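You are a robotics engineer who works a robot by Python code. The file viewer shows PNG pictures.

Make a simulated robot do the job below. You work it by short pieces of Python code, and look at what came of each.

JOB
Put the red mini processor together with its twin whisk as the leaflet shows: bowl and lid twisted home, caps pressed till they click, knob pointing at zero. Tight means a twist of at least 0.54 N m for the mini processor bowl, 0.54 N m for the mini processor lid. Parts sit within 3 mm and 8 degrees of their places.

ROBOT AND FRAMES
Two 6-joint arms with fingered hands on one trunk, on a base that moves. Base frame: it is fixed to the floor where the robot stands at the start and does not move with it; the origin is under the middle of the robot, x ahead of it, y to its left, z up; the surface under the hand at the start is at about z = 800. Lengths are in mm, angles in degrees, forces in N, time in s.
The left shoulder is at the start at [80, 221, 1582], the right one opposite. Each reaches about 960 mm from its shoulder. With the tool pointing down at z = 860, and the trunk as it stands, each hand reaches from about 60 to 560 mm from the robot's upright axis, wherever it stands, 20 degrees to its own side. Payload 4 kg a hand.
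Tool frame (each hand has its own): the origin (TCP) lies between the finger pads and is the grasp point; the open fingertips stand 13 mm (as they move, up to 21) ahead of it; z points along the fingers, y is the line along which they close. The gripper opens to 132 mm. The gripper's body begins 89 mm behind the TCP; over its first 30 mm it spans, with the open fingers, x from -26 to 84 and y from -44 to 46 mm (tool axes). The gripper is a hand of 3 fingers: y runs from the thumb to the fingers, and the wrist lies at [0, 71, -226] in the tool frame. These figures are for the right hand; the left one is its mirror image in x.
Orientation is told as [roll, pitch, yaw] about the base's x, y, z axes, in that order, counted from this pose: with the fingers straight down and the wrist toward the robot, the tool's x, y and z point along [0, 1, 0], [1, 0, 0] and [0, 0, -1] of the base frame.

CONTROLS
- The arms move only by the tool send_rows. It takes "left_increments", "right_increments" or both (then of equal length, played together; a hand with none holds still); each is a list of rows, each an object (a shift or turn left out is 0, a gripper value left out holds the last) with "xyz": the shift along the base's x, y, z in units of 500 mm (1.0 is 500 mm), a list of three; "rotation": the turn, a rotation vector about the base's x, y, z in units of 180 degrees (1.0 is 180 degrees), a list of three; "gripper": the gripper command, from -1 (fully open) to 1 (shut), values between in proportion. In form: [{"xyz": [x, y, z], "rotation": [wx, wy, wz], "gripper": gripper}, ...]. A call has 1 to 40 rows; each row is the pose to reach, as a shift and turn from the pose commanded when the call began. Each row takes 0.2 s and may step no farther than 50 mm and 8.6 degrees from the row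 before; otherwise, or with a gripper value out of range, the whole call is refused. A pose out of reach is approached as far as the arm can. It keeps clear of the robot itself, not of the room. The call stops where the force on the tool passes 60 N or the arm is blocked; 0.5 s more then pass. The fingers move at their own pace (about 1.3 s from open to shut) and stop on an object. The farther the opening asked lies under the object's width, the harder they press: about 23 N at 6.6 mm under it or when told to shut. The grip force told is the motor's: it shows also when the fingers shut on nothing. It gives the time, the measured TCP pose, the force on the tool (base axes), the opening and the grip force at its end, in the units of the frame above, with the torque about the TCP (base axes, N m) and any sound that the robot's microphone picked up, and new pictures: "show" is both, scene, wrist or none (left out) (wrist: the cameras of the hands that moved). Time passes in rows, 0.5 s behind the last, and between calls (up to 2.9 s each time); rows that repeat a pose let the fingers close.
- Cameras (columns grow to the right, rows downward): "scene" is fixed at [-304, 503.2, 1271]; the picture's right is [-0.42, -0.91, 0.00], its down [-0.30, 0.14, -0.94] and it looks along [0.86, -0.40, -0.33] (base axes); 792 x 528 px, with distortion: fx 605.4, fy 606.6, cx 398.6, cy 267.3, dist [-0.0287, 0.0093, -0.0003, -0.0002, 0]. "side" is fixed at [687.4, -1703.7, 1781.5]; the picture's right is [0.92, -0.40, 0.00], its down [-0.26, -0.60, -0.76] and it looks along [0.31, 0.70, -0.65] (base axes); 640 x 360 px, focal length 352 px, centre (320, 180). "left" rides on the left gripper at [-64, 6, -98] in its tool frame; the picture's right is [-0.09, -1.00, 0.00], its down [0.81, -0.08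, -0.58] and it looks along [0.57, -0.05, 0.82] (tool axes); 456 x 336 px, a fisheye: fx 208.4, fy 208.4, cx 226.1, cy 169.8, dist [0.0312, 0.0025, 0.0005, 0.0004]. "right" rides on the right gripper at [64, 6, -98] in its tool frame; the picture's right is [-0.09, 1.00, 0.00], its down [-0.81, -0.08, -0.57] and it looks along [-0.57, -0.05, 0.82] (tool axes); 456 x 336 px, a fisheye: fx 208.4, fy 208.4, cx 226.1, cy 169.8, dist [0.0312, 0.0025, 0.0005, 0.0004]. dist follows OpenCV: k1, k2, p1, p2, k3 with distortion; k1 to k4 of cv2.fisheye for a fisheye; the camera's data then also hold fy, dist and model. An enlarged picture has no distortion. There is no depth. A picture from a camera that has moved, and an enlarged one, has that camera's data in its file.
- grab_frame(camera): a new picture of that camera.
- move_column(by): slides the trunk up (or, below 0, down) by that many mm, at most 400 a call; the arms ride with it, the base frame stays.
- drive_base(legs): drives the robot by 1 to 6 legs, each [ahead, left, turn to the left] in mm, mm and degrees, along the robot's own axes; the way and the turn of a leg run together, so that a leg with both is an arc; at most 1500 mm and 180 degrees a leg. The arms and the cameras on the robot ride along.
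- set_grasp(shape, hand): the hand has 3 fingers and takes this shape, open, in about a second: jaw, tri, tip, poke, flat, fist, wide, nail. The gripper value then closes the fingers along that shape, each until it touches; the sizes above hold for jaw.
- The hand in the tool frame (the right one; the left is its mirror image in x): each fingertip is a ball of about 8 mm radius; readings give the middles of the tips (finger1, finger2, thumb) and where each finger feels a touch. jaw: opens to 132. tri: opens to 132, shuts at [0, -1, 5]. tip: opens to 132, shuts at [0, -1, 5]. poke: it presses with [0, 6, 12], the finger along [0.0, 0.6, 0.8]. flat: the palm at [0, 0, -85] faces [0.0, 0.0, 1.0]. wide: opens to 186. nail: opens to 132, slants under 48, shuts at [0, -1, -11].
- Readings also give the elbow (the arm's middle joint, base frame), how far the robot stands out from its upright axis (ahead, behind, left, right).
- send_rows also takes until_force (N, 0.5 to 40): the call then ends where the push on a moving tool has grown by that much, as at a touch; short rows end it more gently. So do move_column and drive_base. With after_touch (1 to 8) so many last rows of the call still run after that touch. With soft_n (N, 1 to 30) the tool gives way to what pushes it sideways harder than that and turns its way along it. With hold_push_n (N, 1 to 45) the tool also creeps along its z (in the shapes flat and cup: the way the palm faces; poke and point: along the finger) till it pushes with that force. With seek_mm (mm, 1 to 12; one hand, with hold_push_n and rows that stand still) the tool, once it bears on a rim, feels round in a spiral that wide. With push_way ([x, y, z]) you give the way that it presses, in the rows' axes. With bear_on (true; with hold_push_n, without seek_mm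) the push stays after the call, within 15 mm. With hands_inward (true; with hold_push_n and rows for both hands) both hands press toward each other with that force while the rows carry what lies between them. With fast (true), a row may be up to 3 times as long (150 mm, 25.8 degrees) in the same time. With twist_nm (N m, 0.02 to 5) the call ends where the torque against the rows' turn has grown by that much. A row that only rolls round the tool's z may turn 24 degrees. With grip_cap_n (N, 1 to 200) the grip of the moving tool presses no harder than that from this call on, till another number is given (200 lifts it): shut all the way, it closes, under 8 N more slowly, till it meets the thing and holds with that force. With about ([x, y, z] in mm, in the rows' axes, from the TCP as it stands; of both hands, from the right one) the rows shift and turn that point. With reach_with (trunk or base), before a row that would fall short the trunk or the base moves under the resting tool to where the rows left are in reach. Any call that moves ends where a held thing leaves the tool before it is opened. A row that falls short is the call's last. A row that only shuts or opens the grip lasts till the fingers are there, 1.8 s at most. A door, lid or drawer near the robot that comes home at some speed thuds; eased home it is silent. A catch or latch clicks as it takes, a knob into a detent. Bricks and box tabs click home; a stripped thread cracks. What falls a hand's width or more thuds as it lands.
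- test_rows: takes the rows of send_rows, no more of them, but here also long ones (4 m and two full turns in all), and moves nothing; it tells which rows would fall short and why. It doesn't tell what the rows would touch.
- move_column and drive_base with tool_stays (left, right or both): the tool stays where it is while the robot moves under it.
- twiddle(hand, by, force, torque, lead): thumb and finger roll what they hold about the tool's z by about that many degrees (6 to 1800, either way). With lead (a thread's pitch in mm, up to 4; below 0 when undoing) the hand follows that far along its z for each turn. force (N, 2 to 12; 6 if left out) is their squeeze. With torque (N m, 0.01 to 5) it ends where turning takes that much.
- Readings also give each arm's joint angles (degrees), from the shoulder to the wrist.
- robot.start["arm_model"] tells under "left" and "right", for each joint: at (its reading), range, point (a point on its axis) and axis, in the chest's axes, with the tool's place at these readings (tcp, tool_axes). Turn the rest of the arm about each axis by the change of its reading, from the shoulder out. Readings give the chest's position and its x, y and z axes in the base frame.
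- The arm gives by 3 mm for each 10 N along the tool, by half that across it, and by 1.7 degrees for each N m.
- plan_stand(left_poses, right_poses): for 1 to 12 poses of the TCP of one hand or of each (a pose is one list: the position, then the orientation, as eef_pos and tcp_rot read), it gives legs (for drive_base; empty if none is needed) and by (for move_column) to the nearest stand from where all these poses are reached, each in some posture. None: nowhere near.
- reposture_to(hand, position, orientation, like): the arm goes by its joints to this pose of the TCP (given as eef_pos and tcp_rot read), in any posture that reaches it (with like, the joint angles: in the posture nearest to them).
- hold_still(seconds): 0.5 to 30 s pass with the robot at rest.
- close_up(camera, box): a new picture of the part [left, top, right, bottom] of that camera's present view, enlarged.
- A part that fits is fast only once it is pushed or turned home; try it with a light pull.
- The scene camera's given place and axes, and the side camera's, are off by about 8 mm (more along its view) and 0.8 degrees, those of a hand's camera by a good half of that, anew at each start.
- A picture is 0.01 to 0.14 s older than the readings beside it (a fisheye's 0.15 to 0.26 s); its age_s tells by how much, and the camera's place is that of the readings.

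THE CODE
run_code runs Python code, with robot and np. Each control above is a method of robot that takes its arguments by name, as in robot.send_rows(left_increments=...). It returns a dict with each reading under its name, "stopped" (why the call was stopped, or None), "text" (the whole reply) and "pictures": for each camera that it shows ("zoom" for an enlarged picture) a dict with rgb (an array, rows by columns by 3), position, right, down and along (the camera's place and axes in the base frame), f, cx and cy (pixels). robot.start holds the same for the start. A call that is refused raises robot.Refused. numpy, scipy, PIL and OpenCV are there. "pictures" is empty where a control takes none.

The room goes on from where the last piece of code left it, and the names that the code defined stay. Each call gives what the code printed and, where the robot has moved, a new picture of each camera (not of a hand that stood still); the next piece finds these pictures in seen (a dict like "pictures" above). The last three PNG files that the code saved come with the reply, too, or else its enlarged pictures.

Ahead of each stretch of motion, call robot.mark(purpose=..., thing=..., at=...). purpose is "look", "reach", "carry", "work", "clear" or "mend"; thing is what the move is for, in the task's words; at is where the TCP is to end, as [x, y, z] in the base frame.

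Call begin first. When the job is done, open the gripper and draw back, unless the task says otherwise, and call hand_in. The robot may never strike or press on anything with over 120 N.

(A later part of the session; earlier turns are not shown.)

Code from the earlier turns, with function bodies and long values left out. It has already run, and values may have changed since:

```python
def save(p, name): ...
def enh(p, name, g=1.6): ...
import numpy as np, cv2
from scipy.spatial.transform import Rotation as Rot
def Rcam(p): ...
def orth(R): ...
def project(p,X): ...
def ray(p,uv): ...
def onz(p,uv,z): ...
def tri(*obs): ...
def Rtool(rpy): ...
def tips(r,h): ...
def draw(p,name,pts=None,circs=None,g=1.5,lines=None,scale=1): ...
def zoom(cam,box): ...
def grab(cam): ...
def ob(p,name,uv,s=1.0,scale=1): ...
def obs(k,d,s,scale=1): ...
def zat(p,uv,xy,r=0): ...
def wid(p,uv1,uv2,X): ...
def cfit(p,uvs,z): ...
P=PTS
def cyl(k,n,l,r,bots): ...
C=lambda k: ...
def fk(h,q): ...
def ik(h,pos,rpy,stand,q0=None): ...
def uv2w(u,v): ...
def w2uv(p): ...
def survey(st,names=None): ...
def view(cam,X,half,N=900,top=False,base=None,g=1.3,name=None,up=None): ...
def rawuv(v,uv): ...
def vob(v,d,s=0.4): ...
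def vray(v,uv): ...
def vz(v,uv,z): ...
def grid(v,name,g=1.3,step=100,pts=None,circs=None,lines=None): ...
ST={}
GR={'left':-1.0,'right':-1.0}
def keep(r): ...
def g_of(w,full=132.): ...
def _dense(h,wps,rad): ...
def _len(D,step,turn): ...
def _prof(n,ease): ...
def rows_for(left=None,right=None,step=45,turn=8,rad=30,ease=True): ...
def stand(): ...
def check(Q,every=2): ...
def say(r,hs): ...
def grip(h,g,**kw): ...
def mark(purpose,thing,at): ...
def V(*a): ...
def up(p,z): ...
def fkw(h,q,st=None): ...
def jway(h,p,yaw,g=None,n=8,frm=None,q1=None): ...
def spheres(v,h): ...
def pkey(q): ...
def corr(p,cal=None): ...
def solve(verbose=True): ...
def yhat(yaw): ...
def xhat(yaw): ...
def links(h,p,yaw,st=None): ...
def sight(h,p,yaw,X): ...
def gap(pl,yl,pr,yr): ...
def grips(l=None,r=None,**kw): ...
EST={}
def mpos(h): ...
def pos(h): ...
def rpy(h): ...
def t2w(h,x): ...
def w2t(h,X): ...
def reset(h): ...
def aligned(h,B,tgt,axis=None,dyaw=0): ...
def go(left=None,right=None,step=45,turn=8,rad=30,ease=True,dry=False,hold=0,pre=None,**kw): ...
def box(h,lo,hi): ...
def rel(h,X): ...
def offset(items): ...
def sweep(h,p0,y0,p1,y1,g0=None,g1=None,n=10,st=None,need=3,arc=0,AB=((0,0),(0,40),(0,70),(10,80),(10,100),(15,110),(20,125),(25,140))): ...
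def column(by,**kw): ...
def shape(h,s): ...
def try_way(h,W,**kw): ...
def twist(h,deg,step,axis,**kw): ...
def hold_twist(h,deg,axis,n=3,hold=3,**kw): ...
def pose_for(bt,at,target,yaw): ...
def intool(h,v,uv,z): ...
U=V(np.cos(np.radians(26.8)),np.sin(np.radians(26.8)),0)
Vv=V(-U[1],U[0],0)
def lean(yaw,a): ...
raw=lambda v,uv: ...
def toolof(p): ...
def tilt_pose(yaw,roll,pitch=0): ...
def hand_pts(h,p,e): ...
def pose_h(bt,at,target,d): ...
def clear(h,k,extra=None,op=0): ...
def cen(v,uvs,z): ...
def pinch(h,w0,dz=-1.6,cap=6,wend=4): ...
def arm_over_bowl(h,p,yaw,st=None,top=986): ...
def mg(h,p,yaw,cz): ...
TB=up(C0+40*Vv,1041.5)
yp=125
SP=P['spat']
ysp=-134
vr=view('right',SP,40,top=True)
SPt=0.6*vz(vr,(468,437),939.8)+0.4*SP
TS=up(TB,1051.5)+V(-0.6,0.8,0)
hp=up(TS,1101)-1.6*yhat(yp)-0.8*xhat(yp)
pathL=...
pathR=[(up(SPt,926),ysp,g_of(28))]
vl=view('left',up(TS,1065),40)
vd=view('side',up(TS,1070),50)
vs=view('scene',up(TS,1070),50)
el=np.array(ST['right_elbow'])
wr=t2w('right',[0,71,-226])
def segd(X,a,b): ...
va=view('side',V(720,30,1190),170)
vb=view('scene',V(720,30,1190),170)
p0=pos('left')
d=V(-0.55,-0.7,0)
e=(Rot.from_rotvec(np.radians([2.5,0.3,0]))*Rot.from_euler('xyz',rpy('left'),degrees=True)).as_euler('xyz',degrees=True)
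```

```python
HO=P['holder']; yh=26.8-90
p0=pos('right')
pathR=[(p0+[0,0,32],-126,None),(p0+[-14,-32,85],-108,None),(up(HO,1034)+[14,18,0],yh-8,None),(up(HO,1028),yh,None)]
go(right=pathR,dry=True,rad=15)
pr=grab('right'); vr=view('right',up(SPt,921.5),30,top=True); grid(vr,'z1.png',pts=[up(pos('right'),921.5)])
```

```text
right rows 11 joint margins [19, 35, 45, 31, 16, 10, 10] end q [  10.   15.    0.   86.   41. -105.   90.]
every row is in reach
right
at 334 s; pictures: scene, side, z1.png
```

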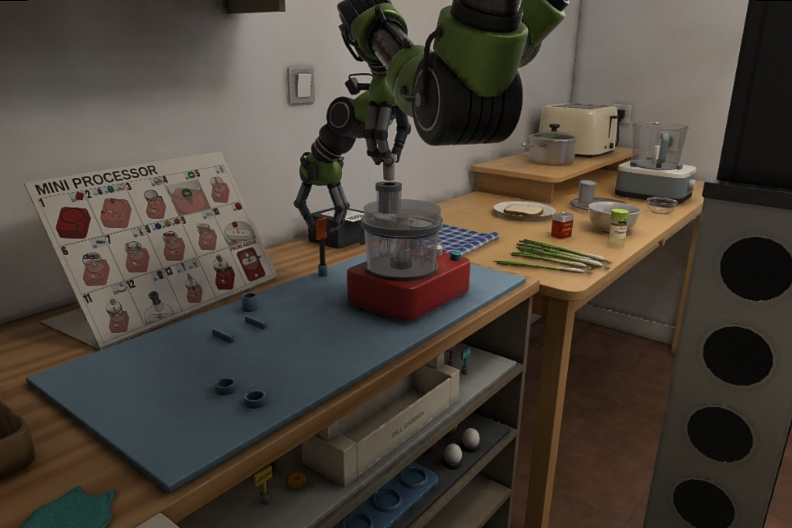

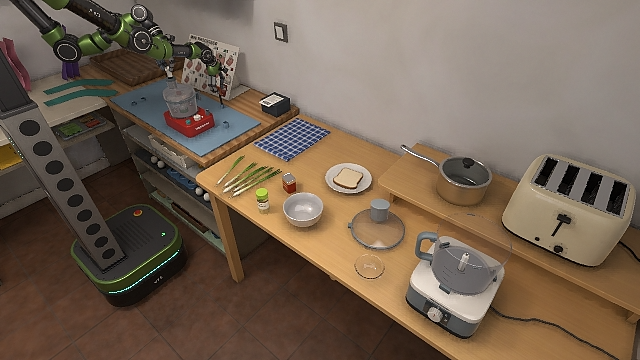

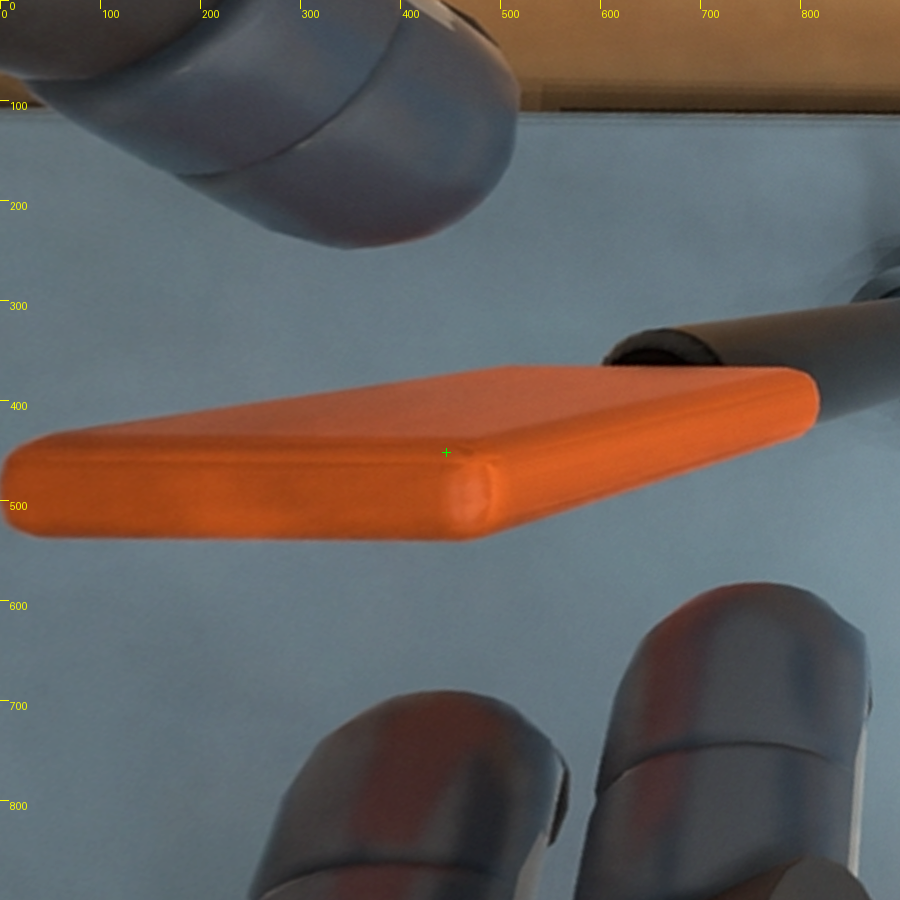

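```python
mark('reach','spatula',pos('right'))
d=-1.3*xhat(ysp)
rows=[dict(xyz=(d/500).tolist(),gripper=g_of(20)),dict(xyz=(d/500).tolist(),gripper=g_of(12))]+[dict(xyz=(d/500).tolist(),gripper=1.0)]*2
r=keep(robot.send_rows(right_increments=rows,grip_cap_n=7)); EST['right']=pos('right')+d; GR['right']=1.0; say(r,['right'])
pr=grab('right'); vr=view('right',up(SPt,921.5),30,top=True); grid(vr,'z1.png',pts=[up(pos('right'),921.5)])
vs=view('scene',up(SPt,885),75); grid(vs,'z2.png',pts=[SPt,up(SPt,833)])
vd=view('side',up(SPt,885),75); grid(vd,'z3.png',pts=[SPt,up(SPt,833)])
```

```text
right t 336.6 pos [886.1, 120.0, 926.0] rot [0.0, -0.1, -134.3] F [-0.4, 1.1, 0.0] T [-0.01, 0.02, -0.03] w 3.0 grip 7.4 tips [[12.5, 9.1, 4.8], [-12.2, 9.8, 5.4], [0.7, -9.0, 4.5]] chest z 1578.3
  > left_mean force: [0.14, 0.13, -0.08]
  > left_touch: [[-9.3, 14.0, 4.9], [8.2, 14.2, 5.1], [-0.1, -13.5, 4.4]]
  > right_mean force: [0.2, 0.0, 0.31]
  > right_touch: [[11.1, 3.3, 5.0], [-12.4, 3.9, 4.9], [-0.4, -2.4, 4.4]]
  > right joints allow a turn about the tool's z of: [0.0, -20.0]
at 337 s; pictures: scene, right, side, z1.png, z2.png, z3.png
```

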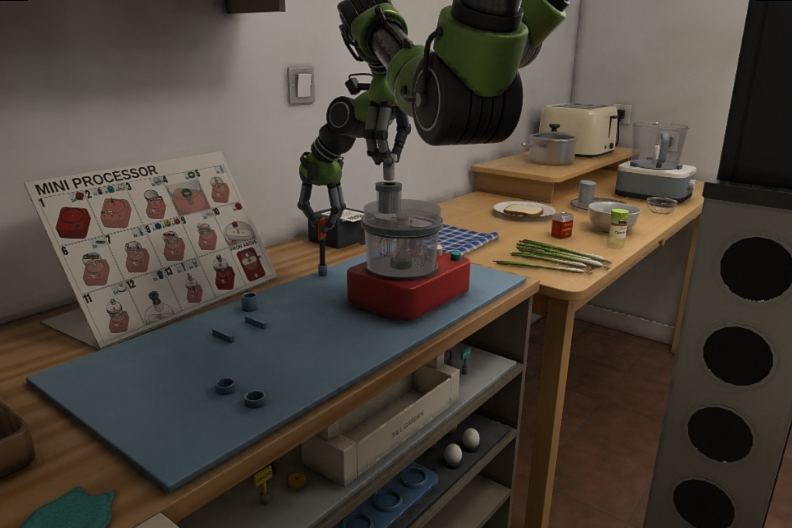

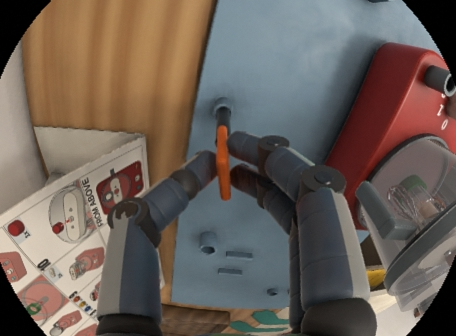

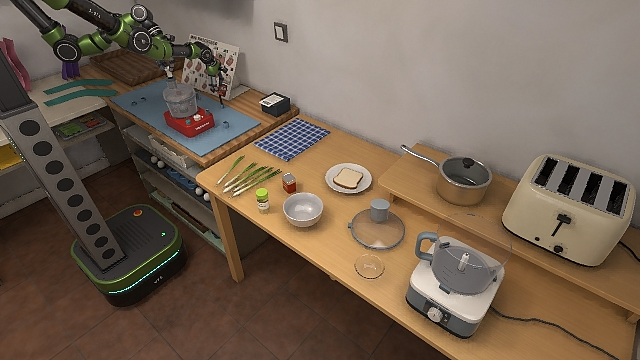

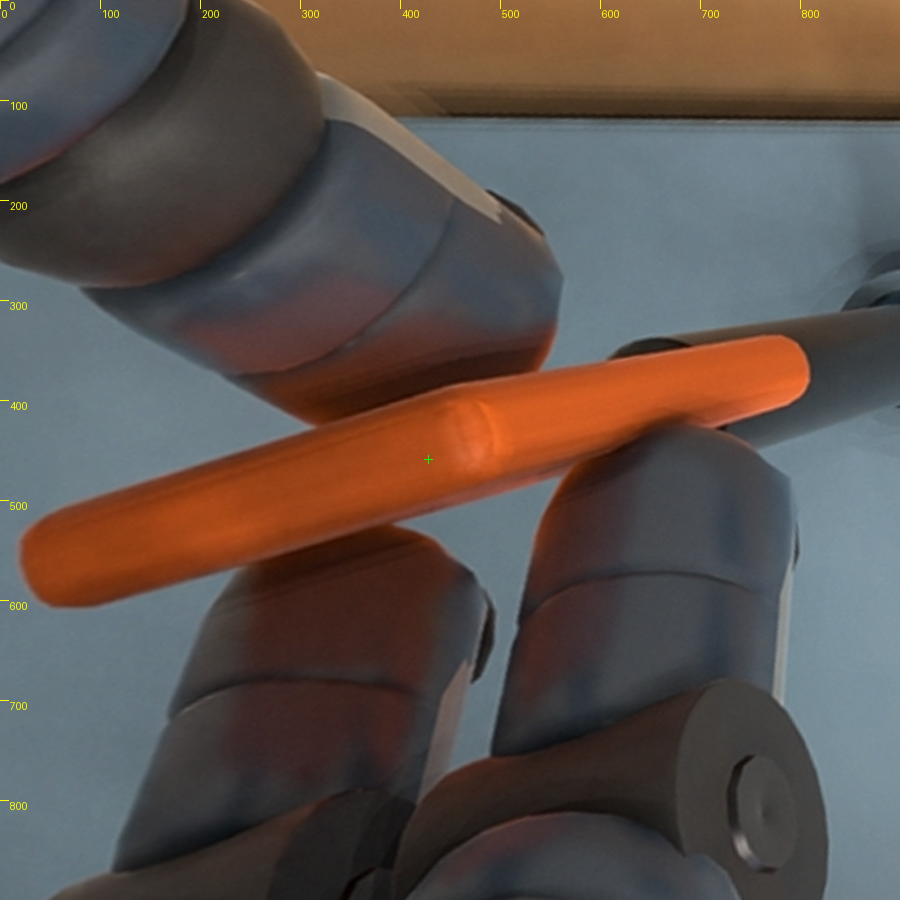

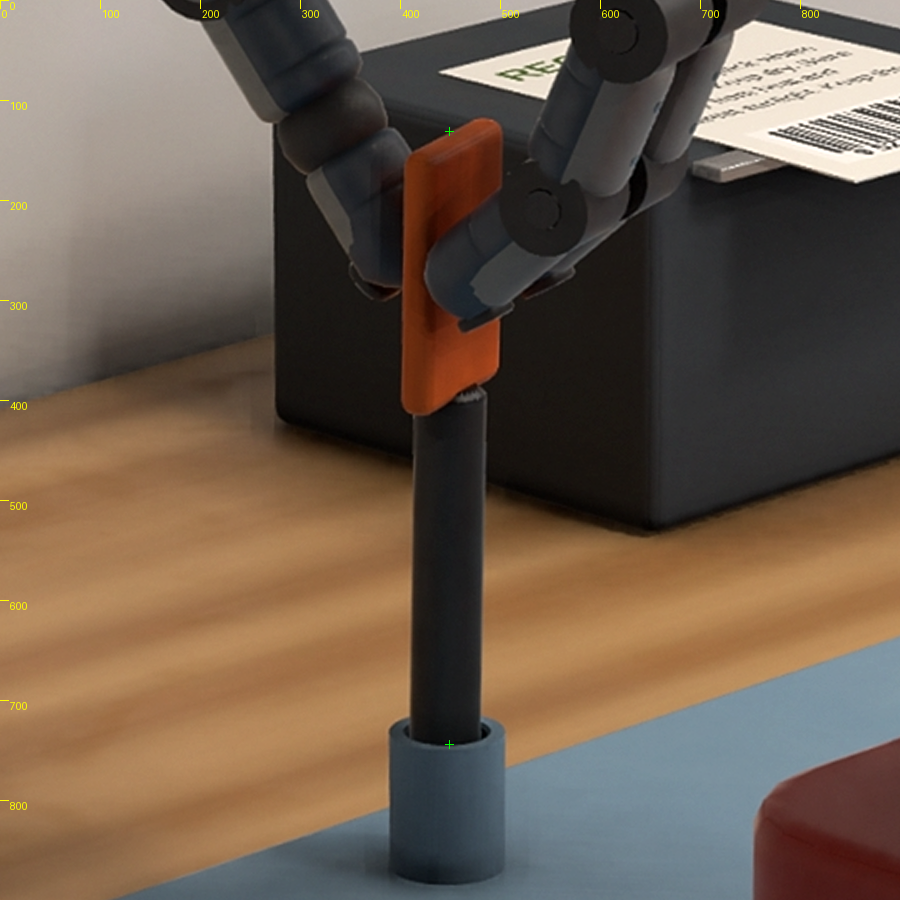

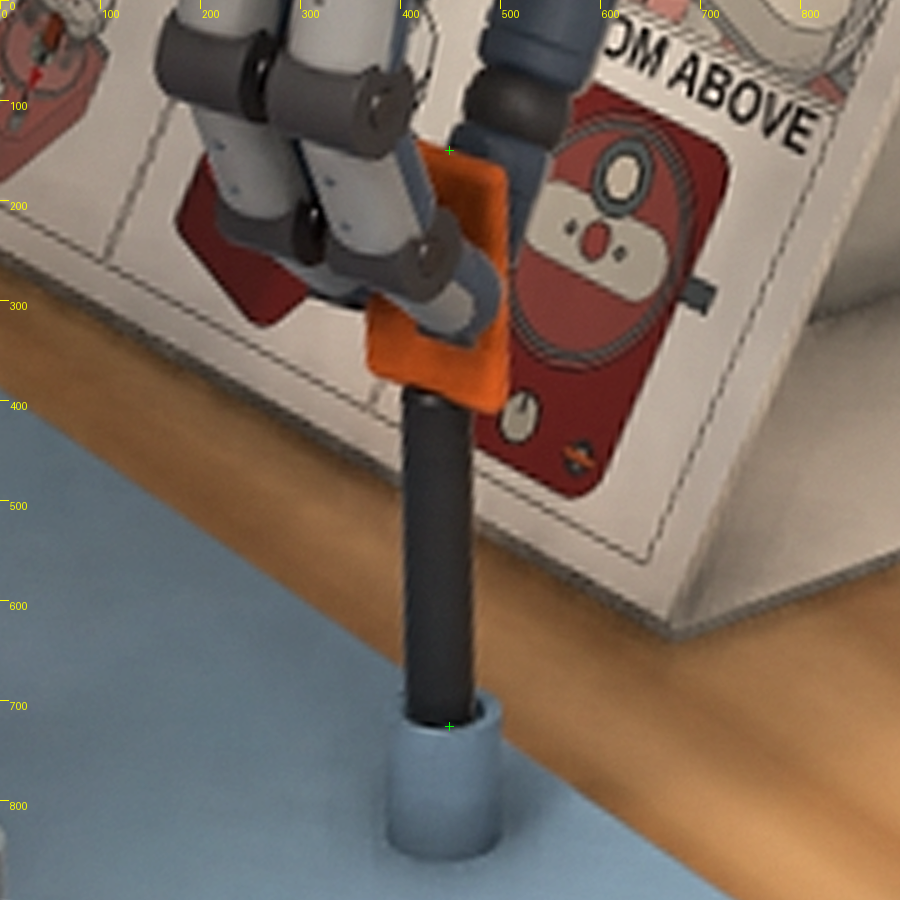

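```python
p0=pos('right')
yh=26.8-90+2
pathR=[(p0+[0,0,32],-126,None),(p0+[-14,-32,88],-108,None),(up(HO,1036)+[14,18,0],yh-8,None),(up(HO,1030),yh,None)]
mark('carry','spatula',up(HO,1030))
r=go(right=pathR,rad=15,step=40)
pr=grab('right'); vr=view('right',up(HO,915),30); grid(vr,'z1.png',pts=[HO])
vs=view('scene',up(HO,965),85); grid(vs,'z2.png',pts=[HO,up(HO,1030)])
vd=view('side',up(HO,965),85); grid(vd,'z3.png',pts=[HO,up(HO,1030)])
```

```text
(right est [ 790.3   -51.71 1029.58] meas-plan [-0.    0.01 -1.2 ] [-0.1 -0.1  0.1] )
right t 340.0 pos [790.3, -51.7, 1028.8] rot [-0.1, -0.1, -61.1] F [-1.0, 0.8, -0.3] T [0.01, 0.01, -0.03] w 1.8 grip 6.3 tips [[12.5, 9.1, 4.8], [-12.2, 9.8, 5.4], [0.7, -9.0, 4.5]] chest z 1579.9
  > left_touch: [[-9.0, 14.3, 4.8], [8.3, 13.0, 4.9], [-0.3, -14.0, 4.1]]
  > right_touch: [[10.1, 4.3, 4.6], [-11.9, 4.5, 4.7], [-0.8, -2.0, 3.7]]
  > right joints allow a turn about the tool's z of: [80.0, -10.0]
at 340 s; pictures: scene, right, side, z1.png, z2.png, z3.png
```

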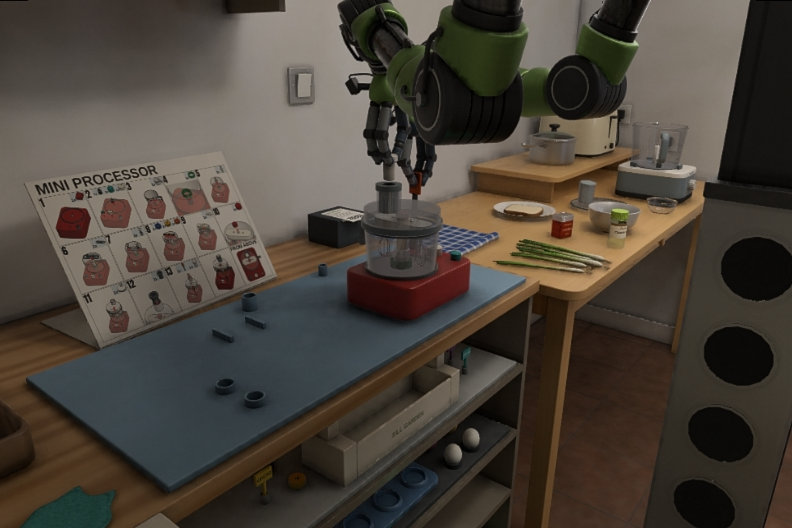

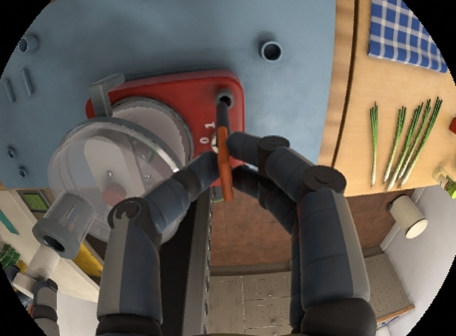

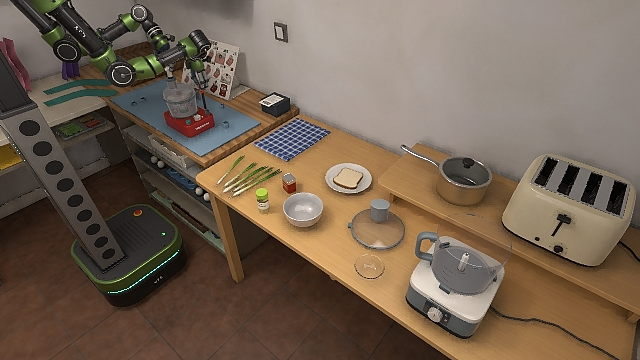

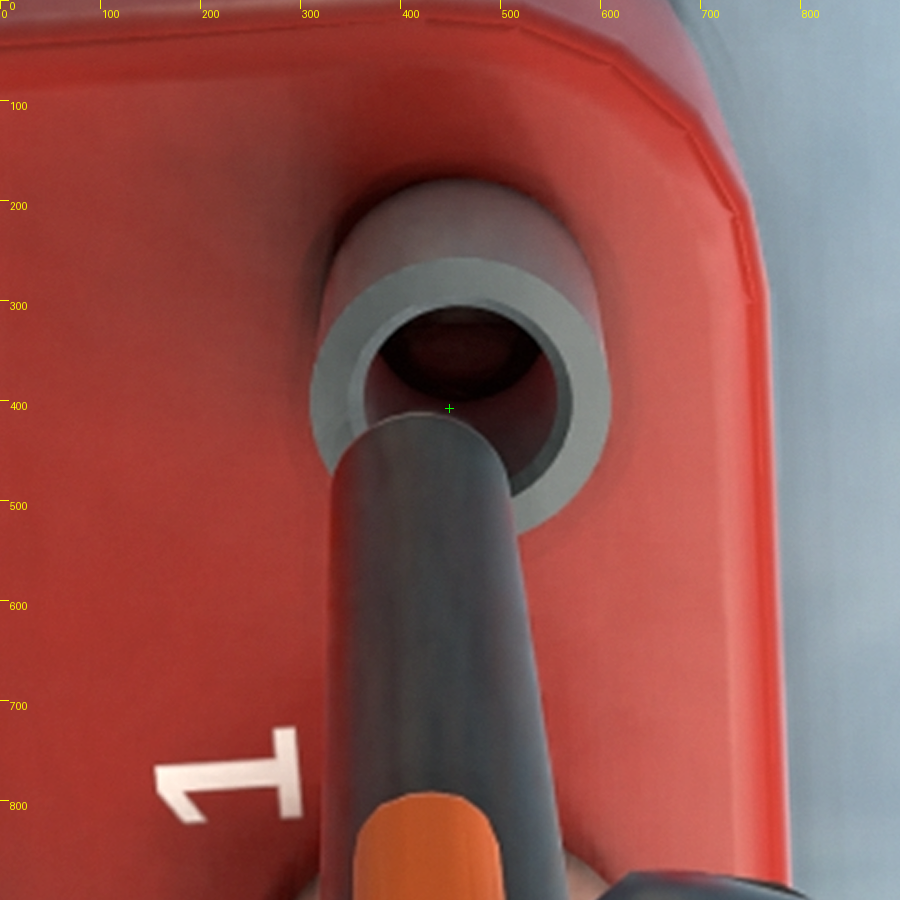

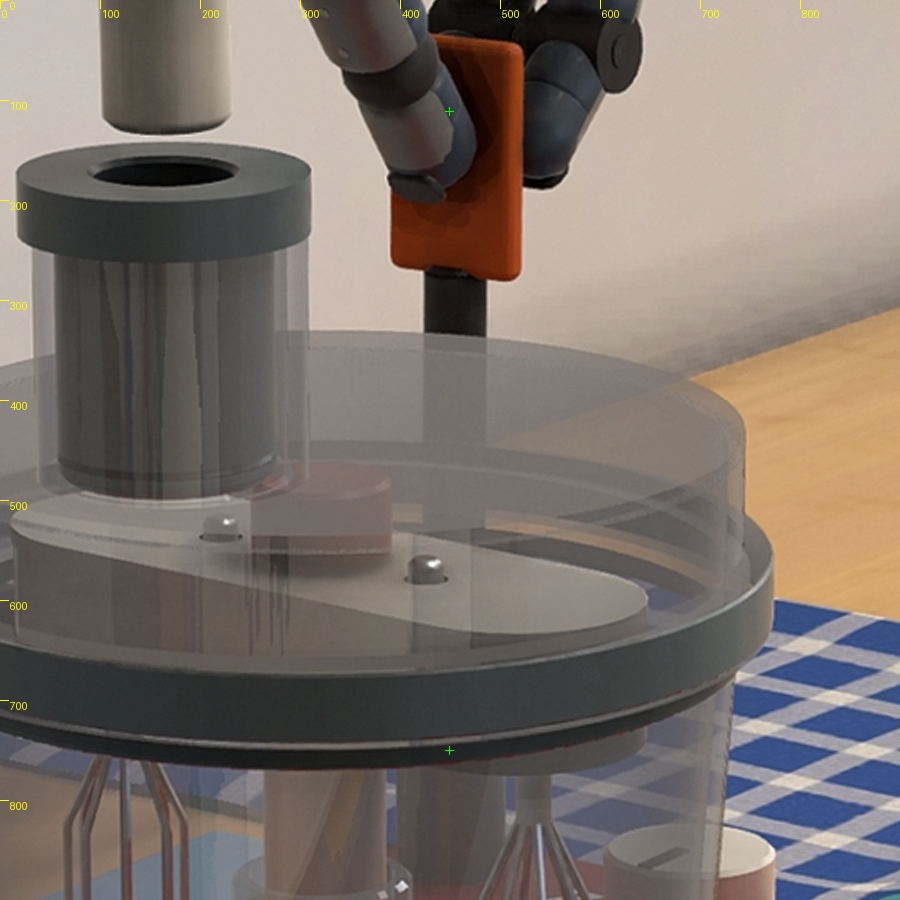

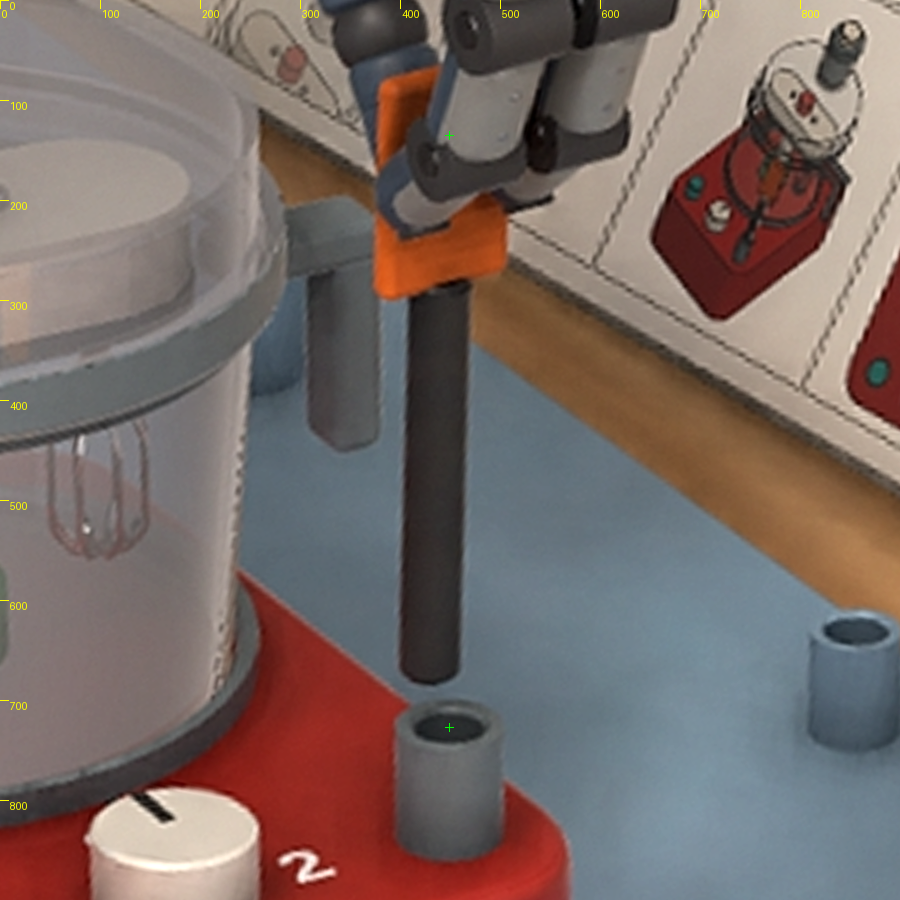

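```python
db=offset([(vr,(421,497),(461,402),0.3,HO),(vd,(429,672),(449,725),0.4,HO)])
B=tri(vray(vr,(421,497)),vray(vd,(429,672))); H=tri(vray(vr,(461,402)),vray(vd,(449,725))); T=tri(vray(vs,(456,275)),vray(vd,(440,288))); print(B,H,T)
dt=offset([(vs,(456,275),(453,790),0.3,HO),(vd,(440,288),(449,725),0.4,HO)])
print(db@U,db@Vv,dt@U,dt@Vv)
pr=grab('right'); v5=view('right',t2w('right',[0,0,-13.5]),25,top=True); grid(v5,'z1.png')
```

```text
shift [ 3.75 -1.22] residuals [ 0. -0.]
(array([786.79, -50.92, 917.23]), array([0.4, 0.4])) (array([790.68, -52.12, 906.26]), array([0.5, 0.5])) (array([788.51, -52.19, 999.04]), array([0., 0.]))
shift [ 1.67 -0.23] residuals [ 0. -0.]
2.7965449782481033 -2.780400025352689 1.3872041764471756 -0.9635929983464538
at 340 s; pictures: z1.png
```

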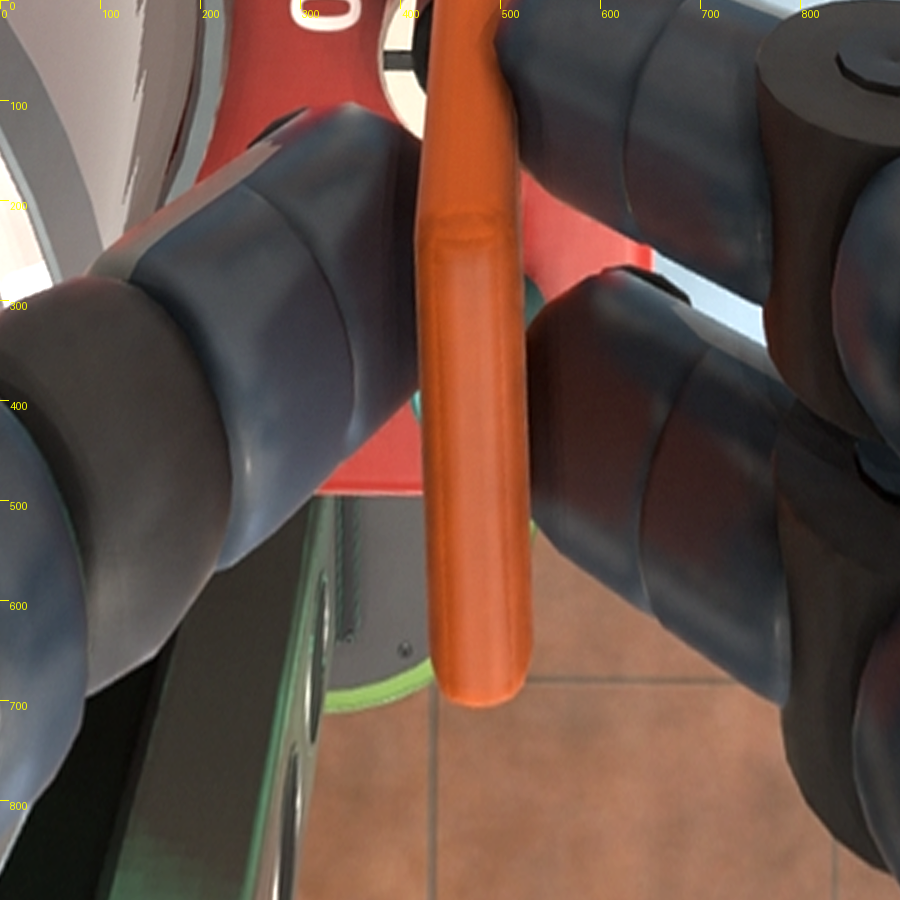

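```python
p0=pos('right'); d=V(0.95,0.03,0)
e=(Rot.from_rotvec(np.radians([-0.63,-1.43,0]))*Rot.from_euler('xyz',rpy('right')+np.array([0,0,-1.8]),degrees=True)).as_euler('xyz',degrees=True); print(e)
mark('carry','spatula',up(p0+d,995))
r=go(right=[(p0+d+[0,0,-4],e,None),(p0+d+[0,0,-40],e,None)],step=4,rad=1,until_force=2.5)
pr=grab('right'); vr=view('right',up(HO,905),30); grid(vr,'z1.png',pts=[HO])
vd=view('side',up(HO,945),85); grid(vd,'z3.png',pts=[HO,up(HO,1030)])
vs=view('scene',up(TS,1070),50); grid(vs,'z2.png',pts=[TS])
```

```text
[  0.95  -1.25 -62.98]
  (right off plan by [0.85 1.28 5.32] [-0.05  0.05 -0.12] )
STOPPED: stopped in row 12 (right hand): the force on the tool changed by as much as was asked; the commanded pose now lies on the row's line, as far along as the tool got
right t 342.8 pos [792.1, -50.4, 994.9] rot [0.9, -1.2, -63.1] F [0.4, -0.4, 2.3] T [0.02, -0.03, -0.01] w 1.8 grip 7.1 tips [[12.5, 9.1, 4.8], [-12.2, 9.8, 5.4], [0.7, -9.0, 4.5]] chest z 1579.9
  > left_touch: [[-9.3, 13.7, 5.2], [7.3, 12.7, 4.9], [-0.6, -13.7, 4.4]]
  > right_touch: [[11.4, 4.0, 5.4], [-12.2, 4.3, 5.3], [-0.3, -2.4, 4.2]]
  > right joints allow a turn about the tool's z of: [80.0, -20.0]
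  > stopped in row 12 (right hand): the force on the tool changed by as much as was asked; the commanded pose now lies on the row's line, as far along as the tool got
at 343 s; pictures: scene, right, side, z1.png, z3.png, z2.png
```

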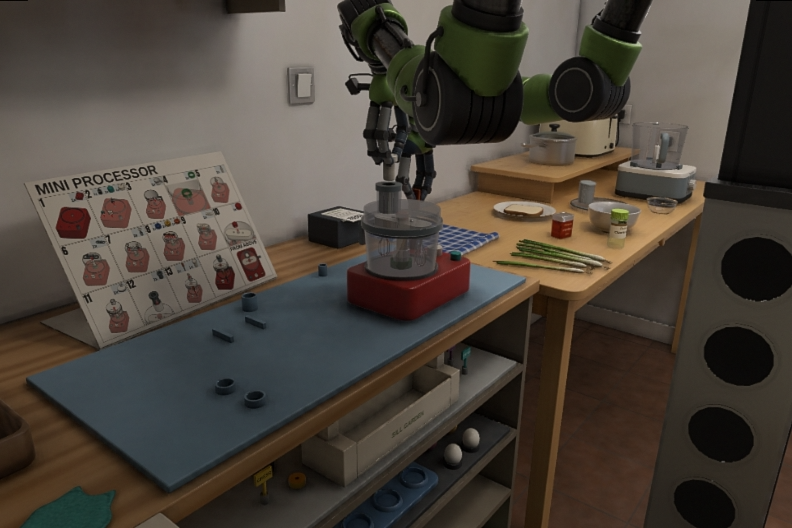

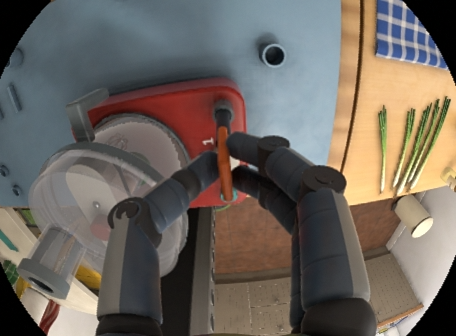

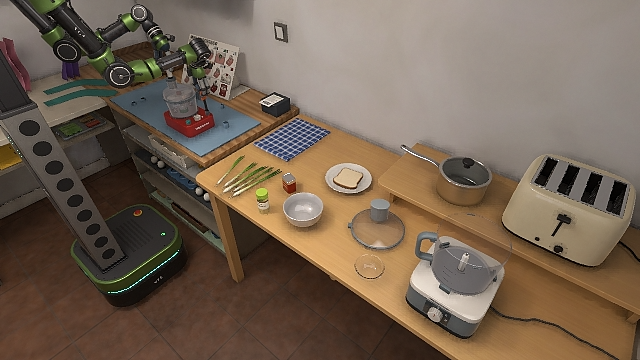

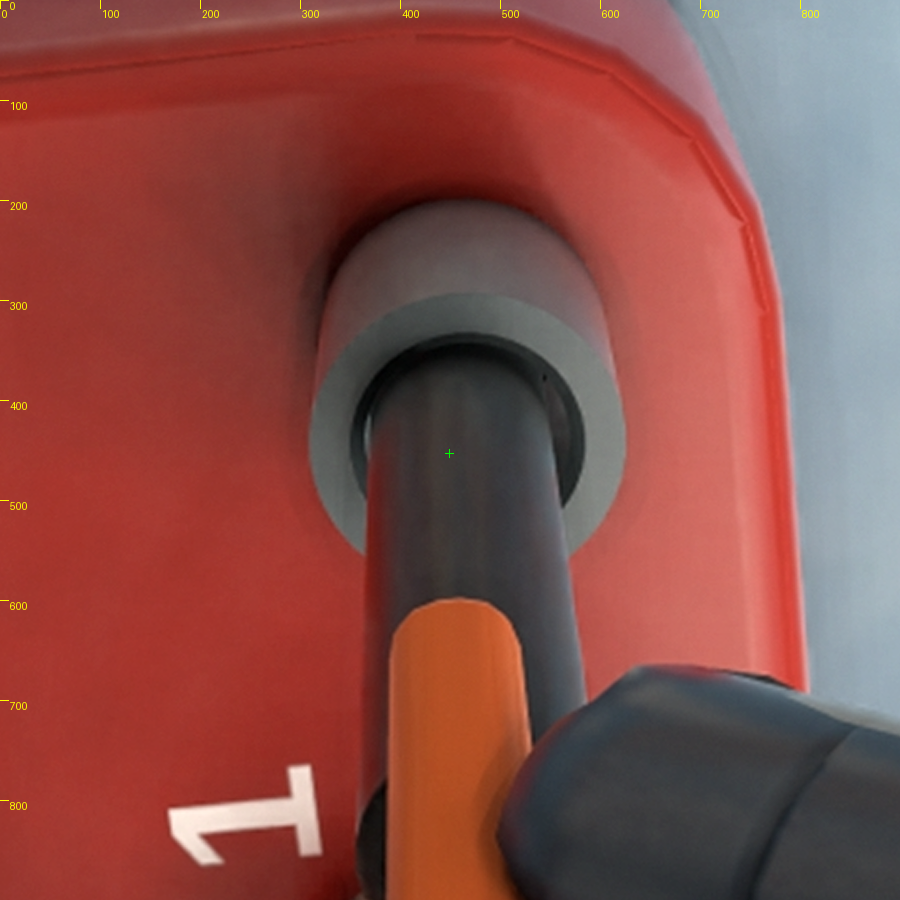

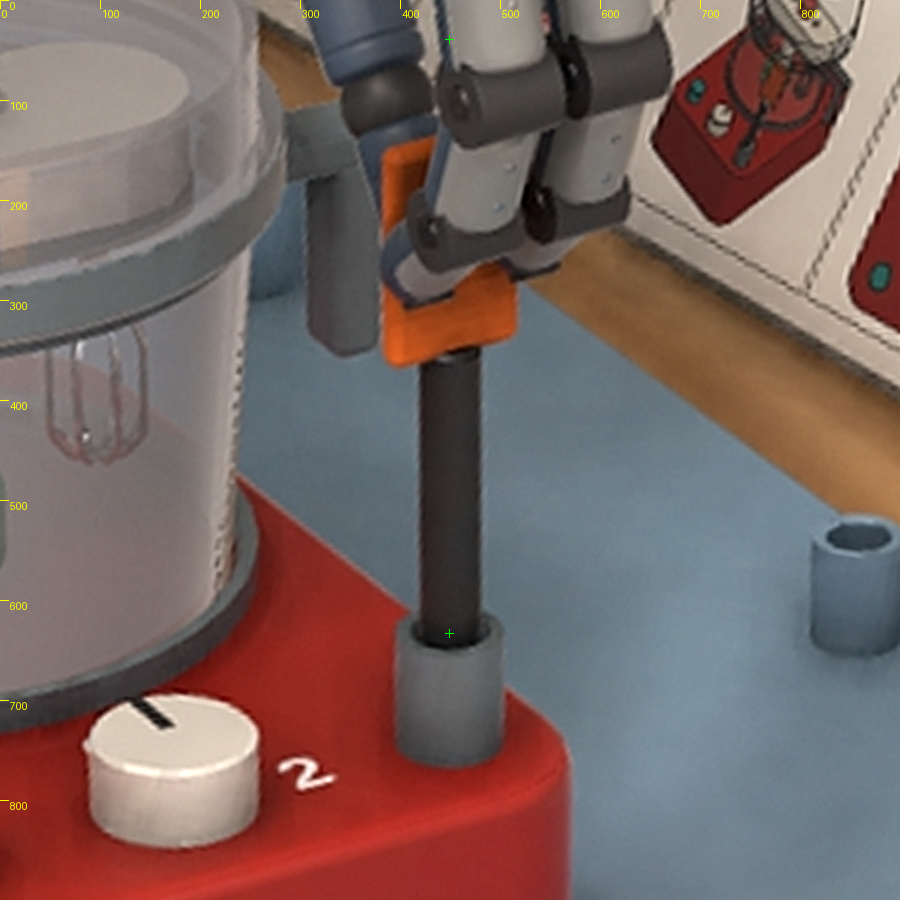

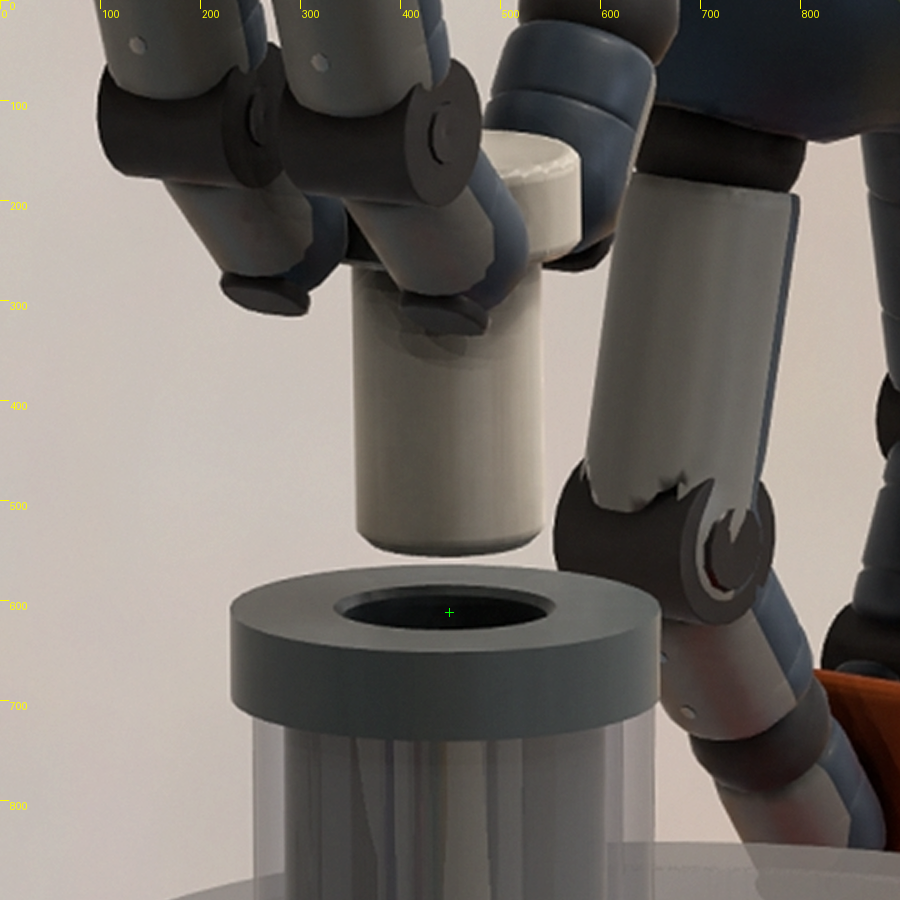

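```python
p0=pos('right'); e0=rpy('right')
pathR=[(up(p0,1042),[0,0,-63.5],g_of(34)),(V(800,-190,1060),-80,g_of(80))]
go(right=pathR,pre={'right':(g_of(28),0)},dry=True,rad=15)
mark('clear','spatula',V(800,-190,1060))
r=keep(robot.send_rows(right_increments=[dict(gripper=g_of(14)),dict(gripper=g_of(28))])); GR['right']=g_of(28); say(r,['right'])
r=go(right=pathR,rad=15)
pl=grab('left'); vl=view('left',up(TS,1065),40); grid(vl,'z1.png',pts=[TS])
vd=view('side',up(TS,1070),50); grid(vd,'z2.png',pts=[TS])
v3=view('side',up(HO,945),85); grid(v3,'z3.png',pts=[HO,up(HO,1008)])
```

```text
right rows 6 joint margins [12, 7, 5, 5] end q [  28.   11.    0.   96.   42. -110.   93.]
every row is in reach
right 
right t 344.4 pos [790.1, -50.9, 995.3] rot [0.9, -1.2, -63.1] F [-0.8, -0.7, 1.1] T [-0.01, 0.0, -0.01] w 27.1 grip 0.1 tips [[12.3, 22.1, 6.0], [-11.9, 21.0, 5.5], [-0.1, -22.2, 4.2]] chest z 1579.9
  > left_mean force: [-0.09, 0.09, -0.18]
  > left_touch: [[-9.2, 13.2, 5.5], [8.7, 13.5, 4.7], [-0.1, -13.8, 4.2]]
  > right_mean force: [-0.09, -0.22, 0.42]
  > right joints allow a turn about the tool's z of: [80.0, -20.0]
  (right est [ 799.89 -190.25 1060.6 ] meas-plan [-0.3 -0.7  1.7] [ 0.2 -0.1  0.2] )
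right t 346.2 pos [799.7, -190.7, 1061.7] rot [0.2, -0.1, -79.8] F [-0.4, 0.0, 0.2] T [-0.01, -0.01, 0.0] w 80.9 grip 0.2 tips [[11.9, 47.4, 6.1], [-12.1, 47.9, 4.7], [0.1, -46.9, 5.4]] chest z 1579.9
  > left_touch: [[-8.6, 13.8, 4.8], [8.5, 13.6, 5.0], [-0.2, -13.8, 3.8]]
  > right joints allow a turn about the tool's z of: [80.0, 0.0]
at 346 s; pictures: scene, right, side, z1.png, z2.png, z3.png
```

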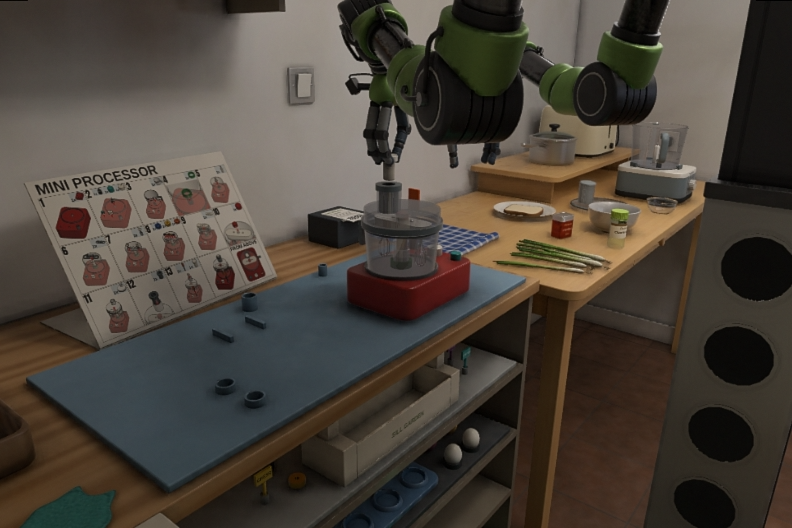

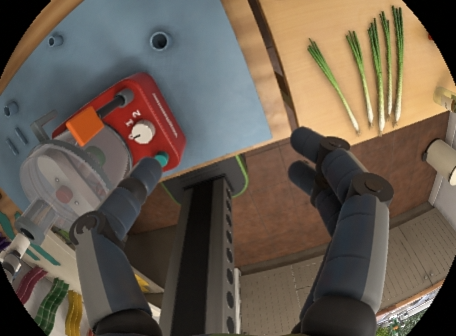

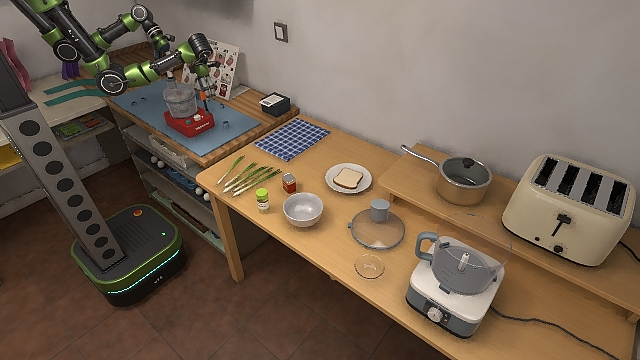

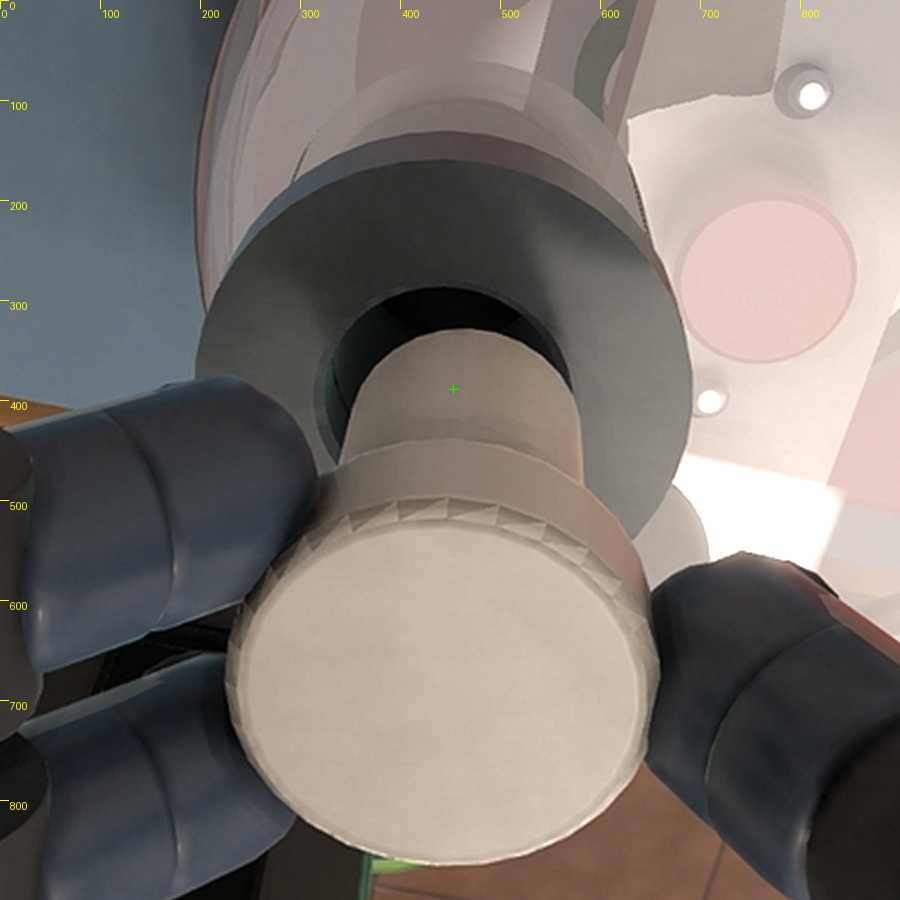

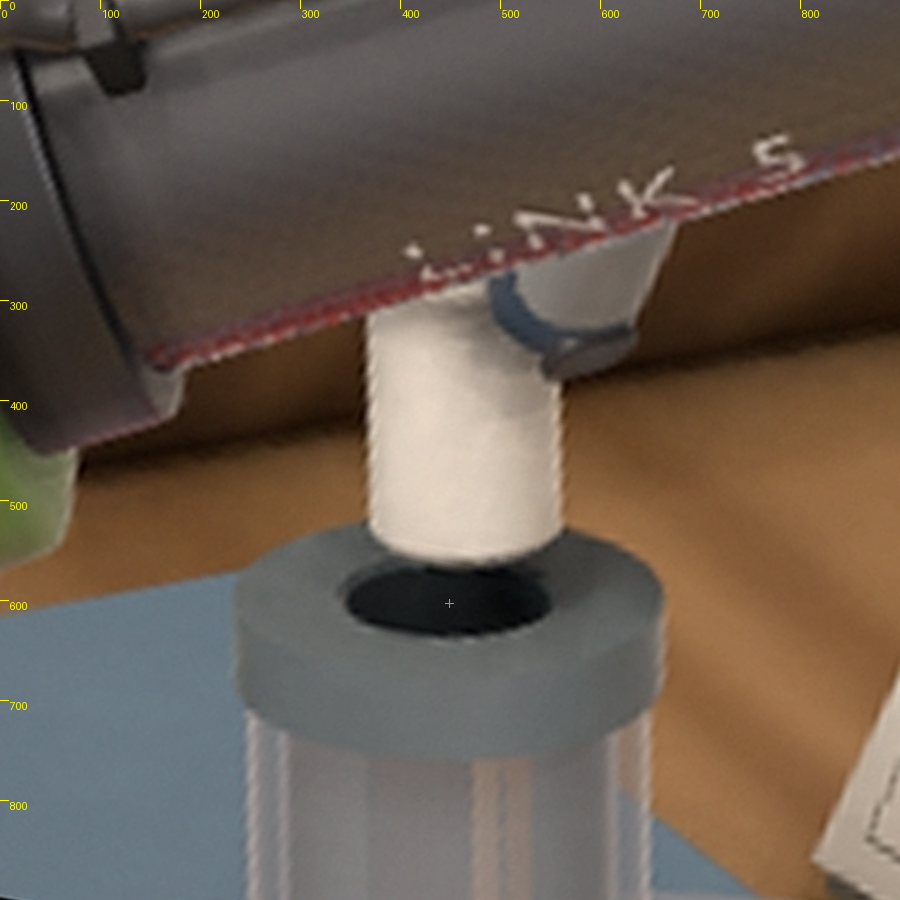

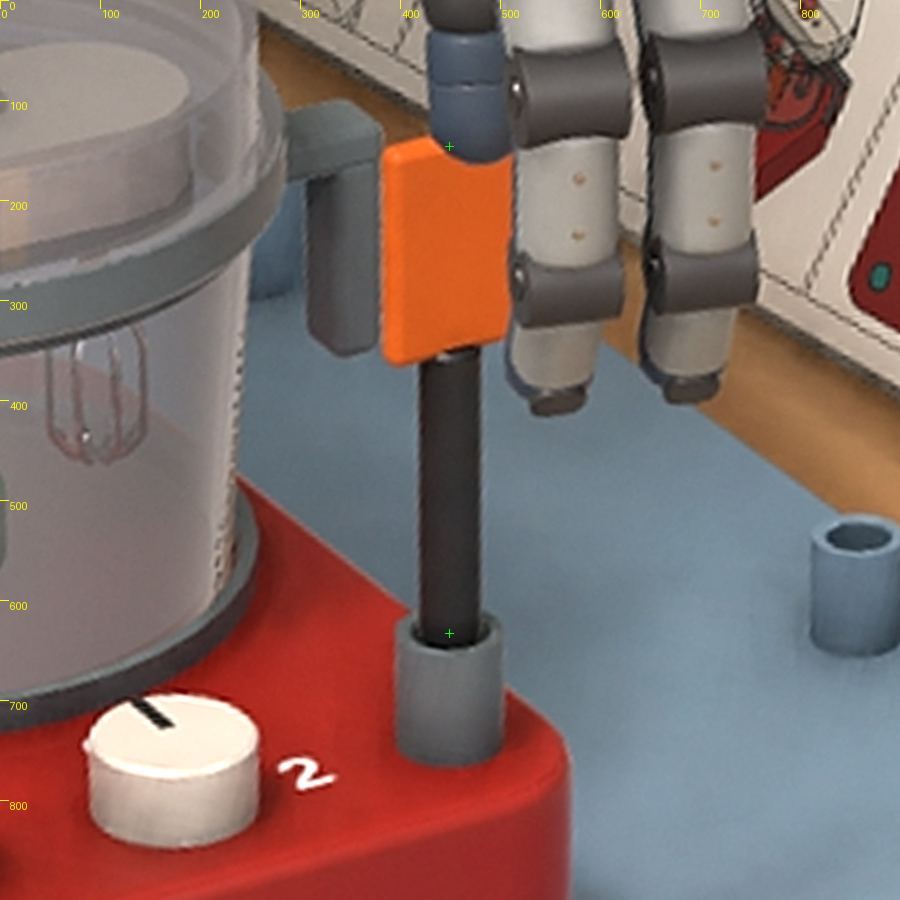

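```python
ps=grab('scene'); vs=view('scene',up(TS,1070),50); grid(vs,'z1.png',pts=[TS])
d=offset([(vd,(466,528),(449,600),0.4,TS),(vl,(466,435),(444,395),0.4,TS)])
print(d@V(-0.43,-0.9,0))
```

```text
shift [-1.91  1.47] residuals [-0.  0.]
-0.4991974812342238
at 346 s; pictures: z1.png
```

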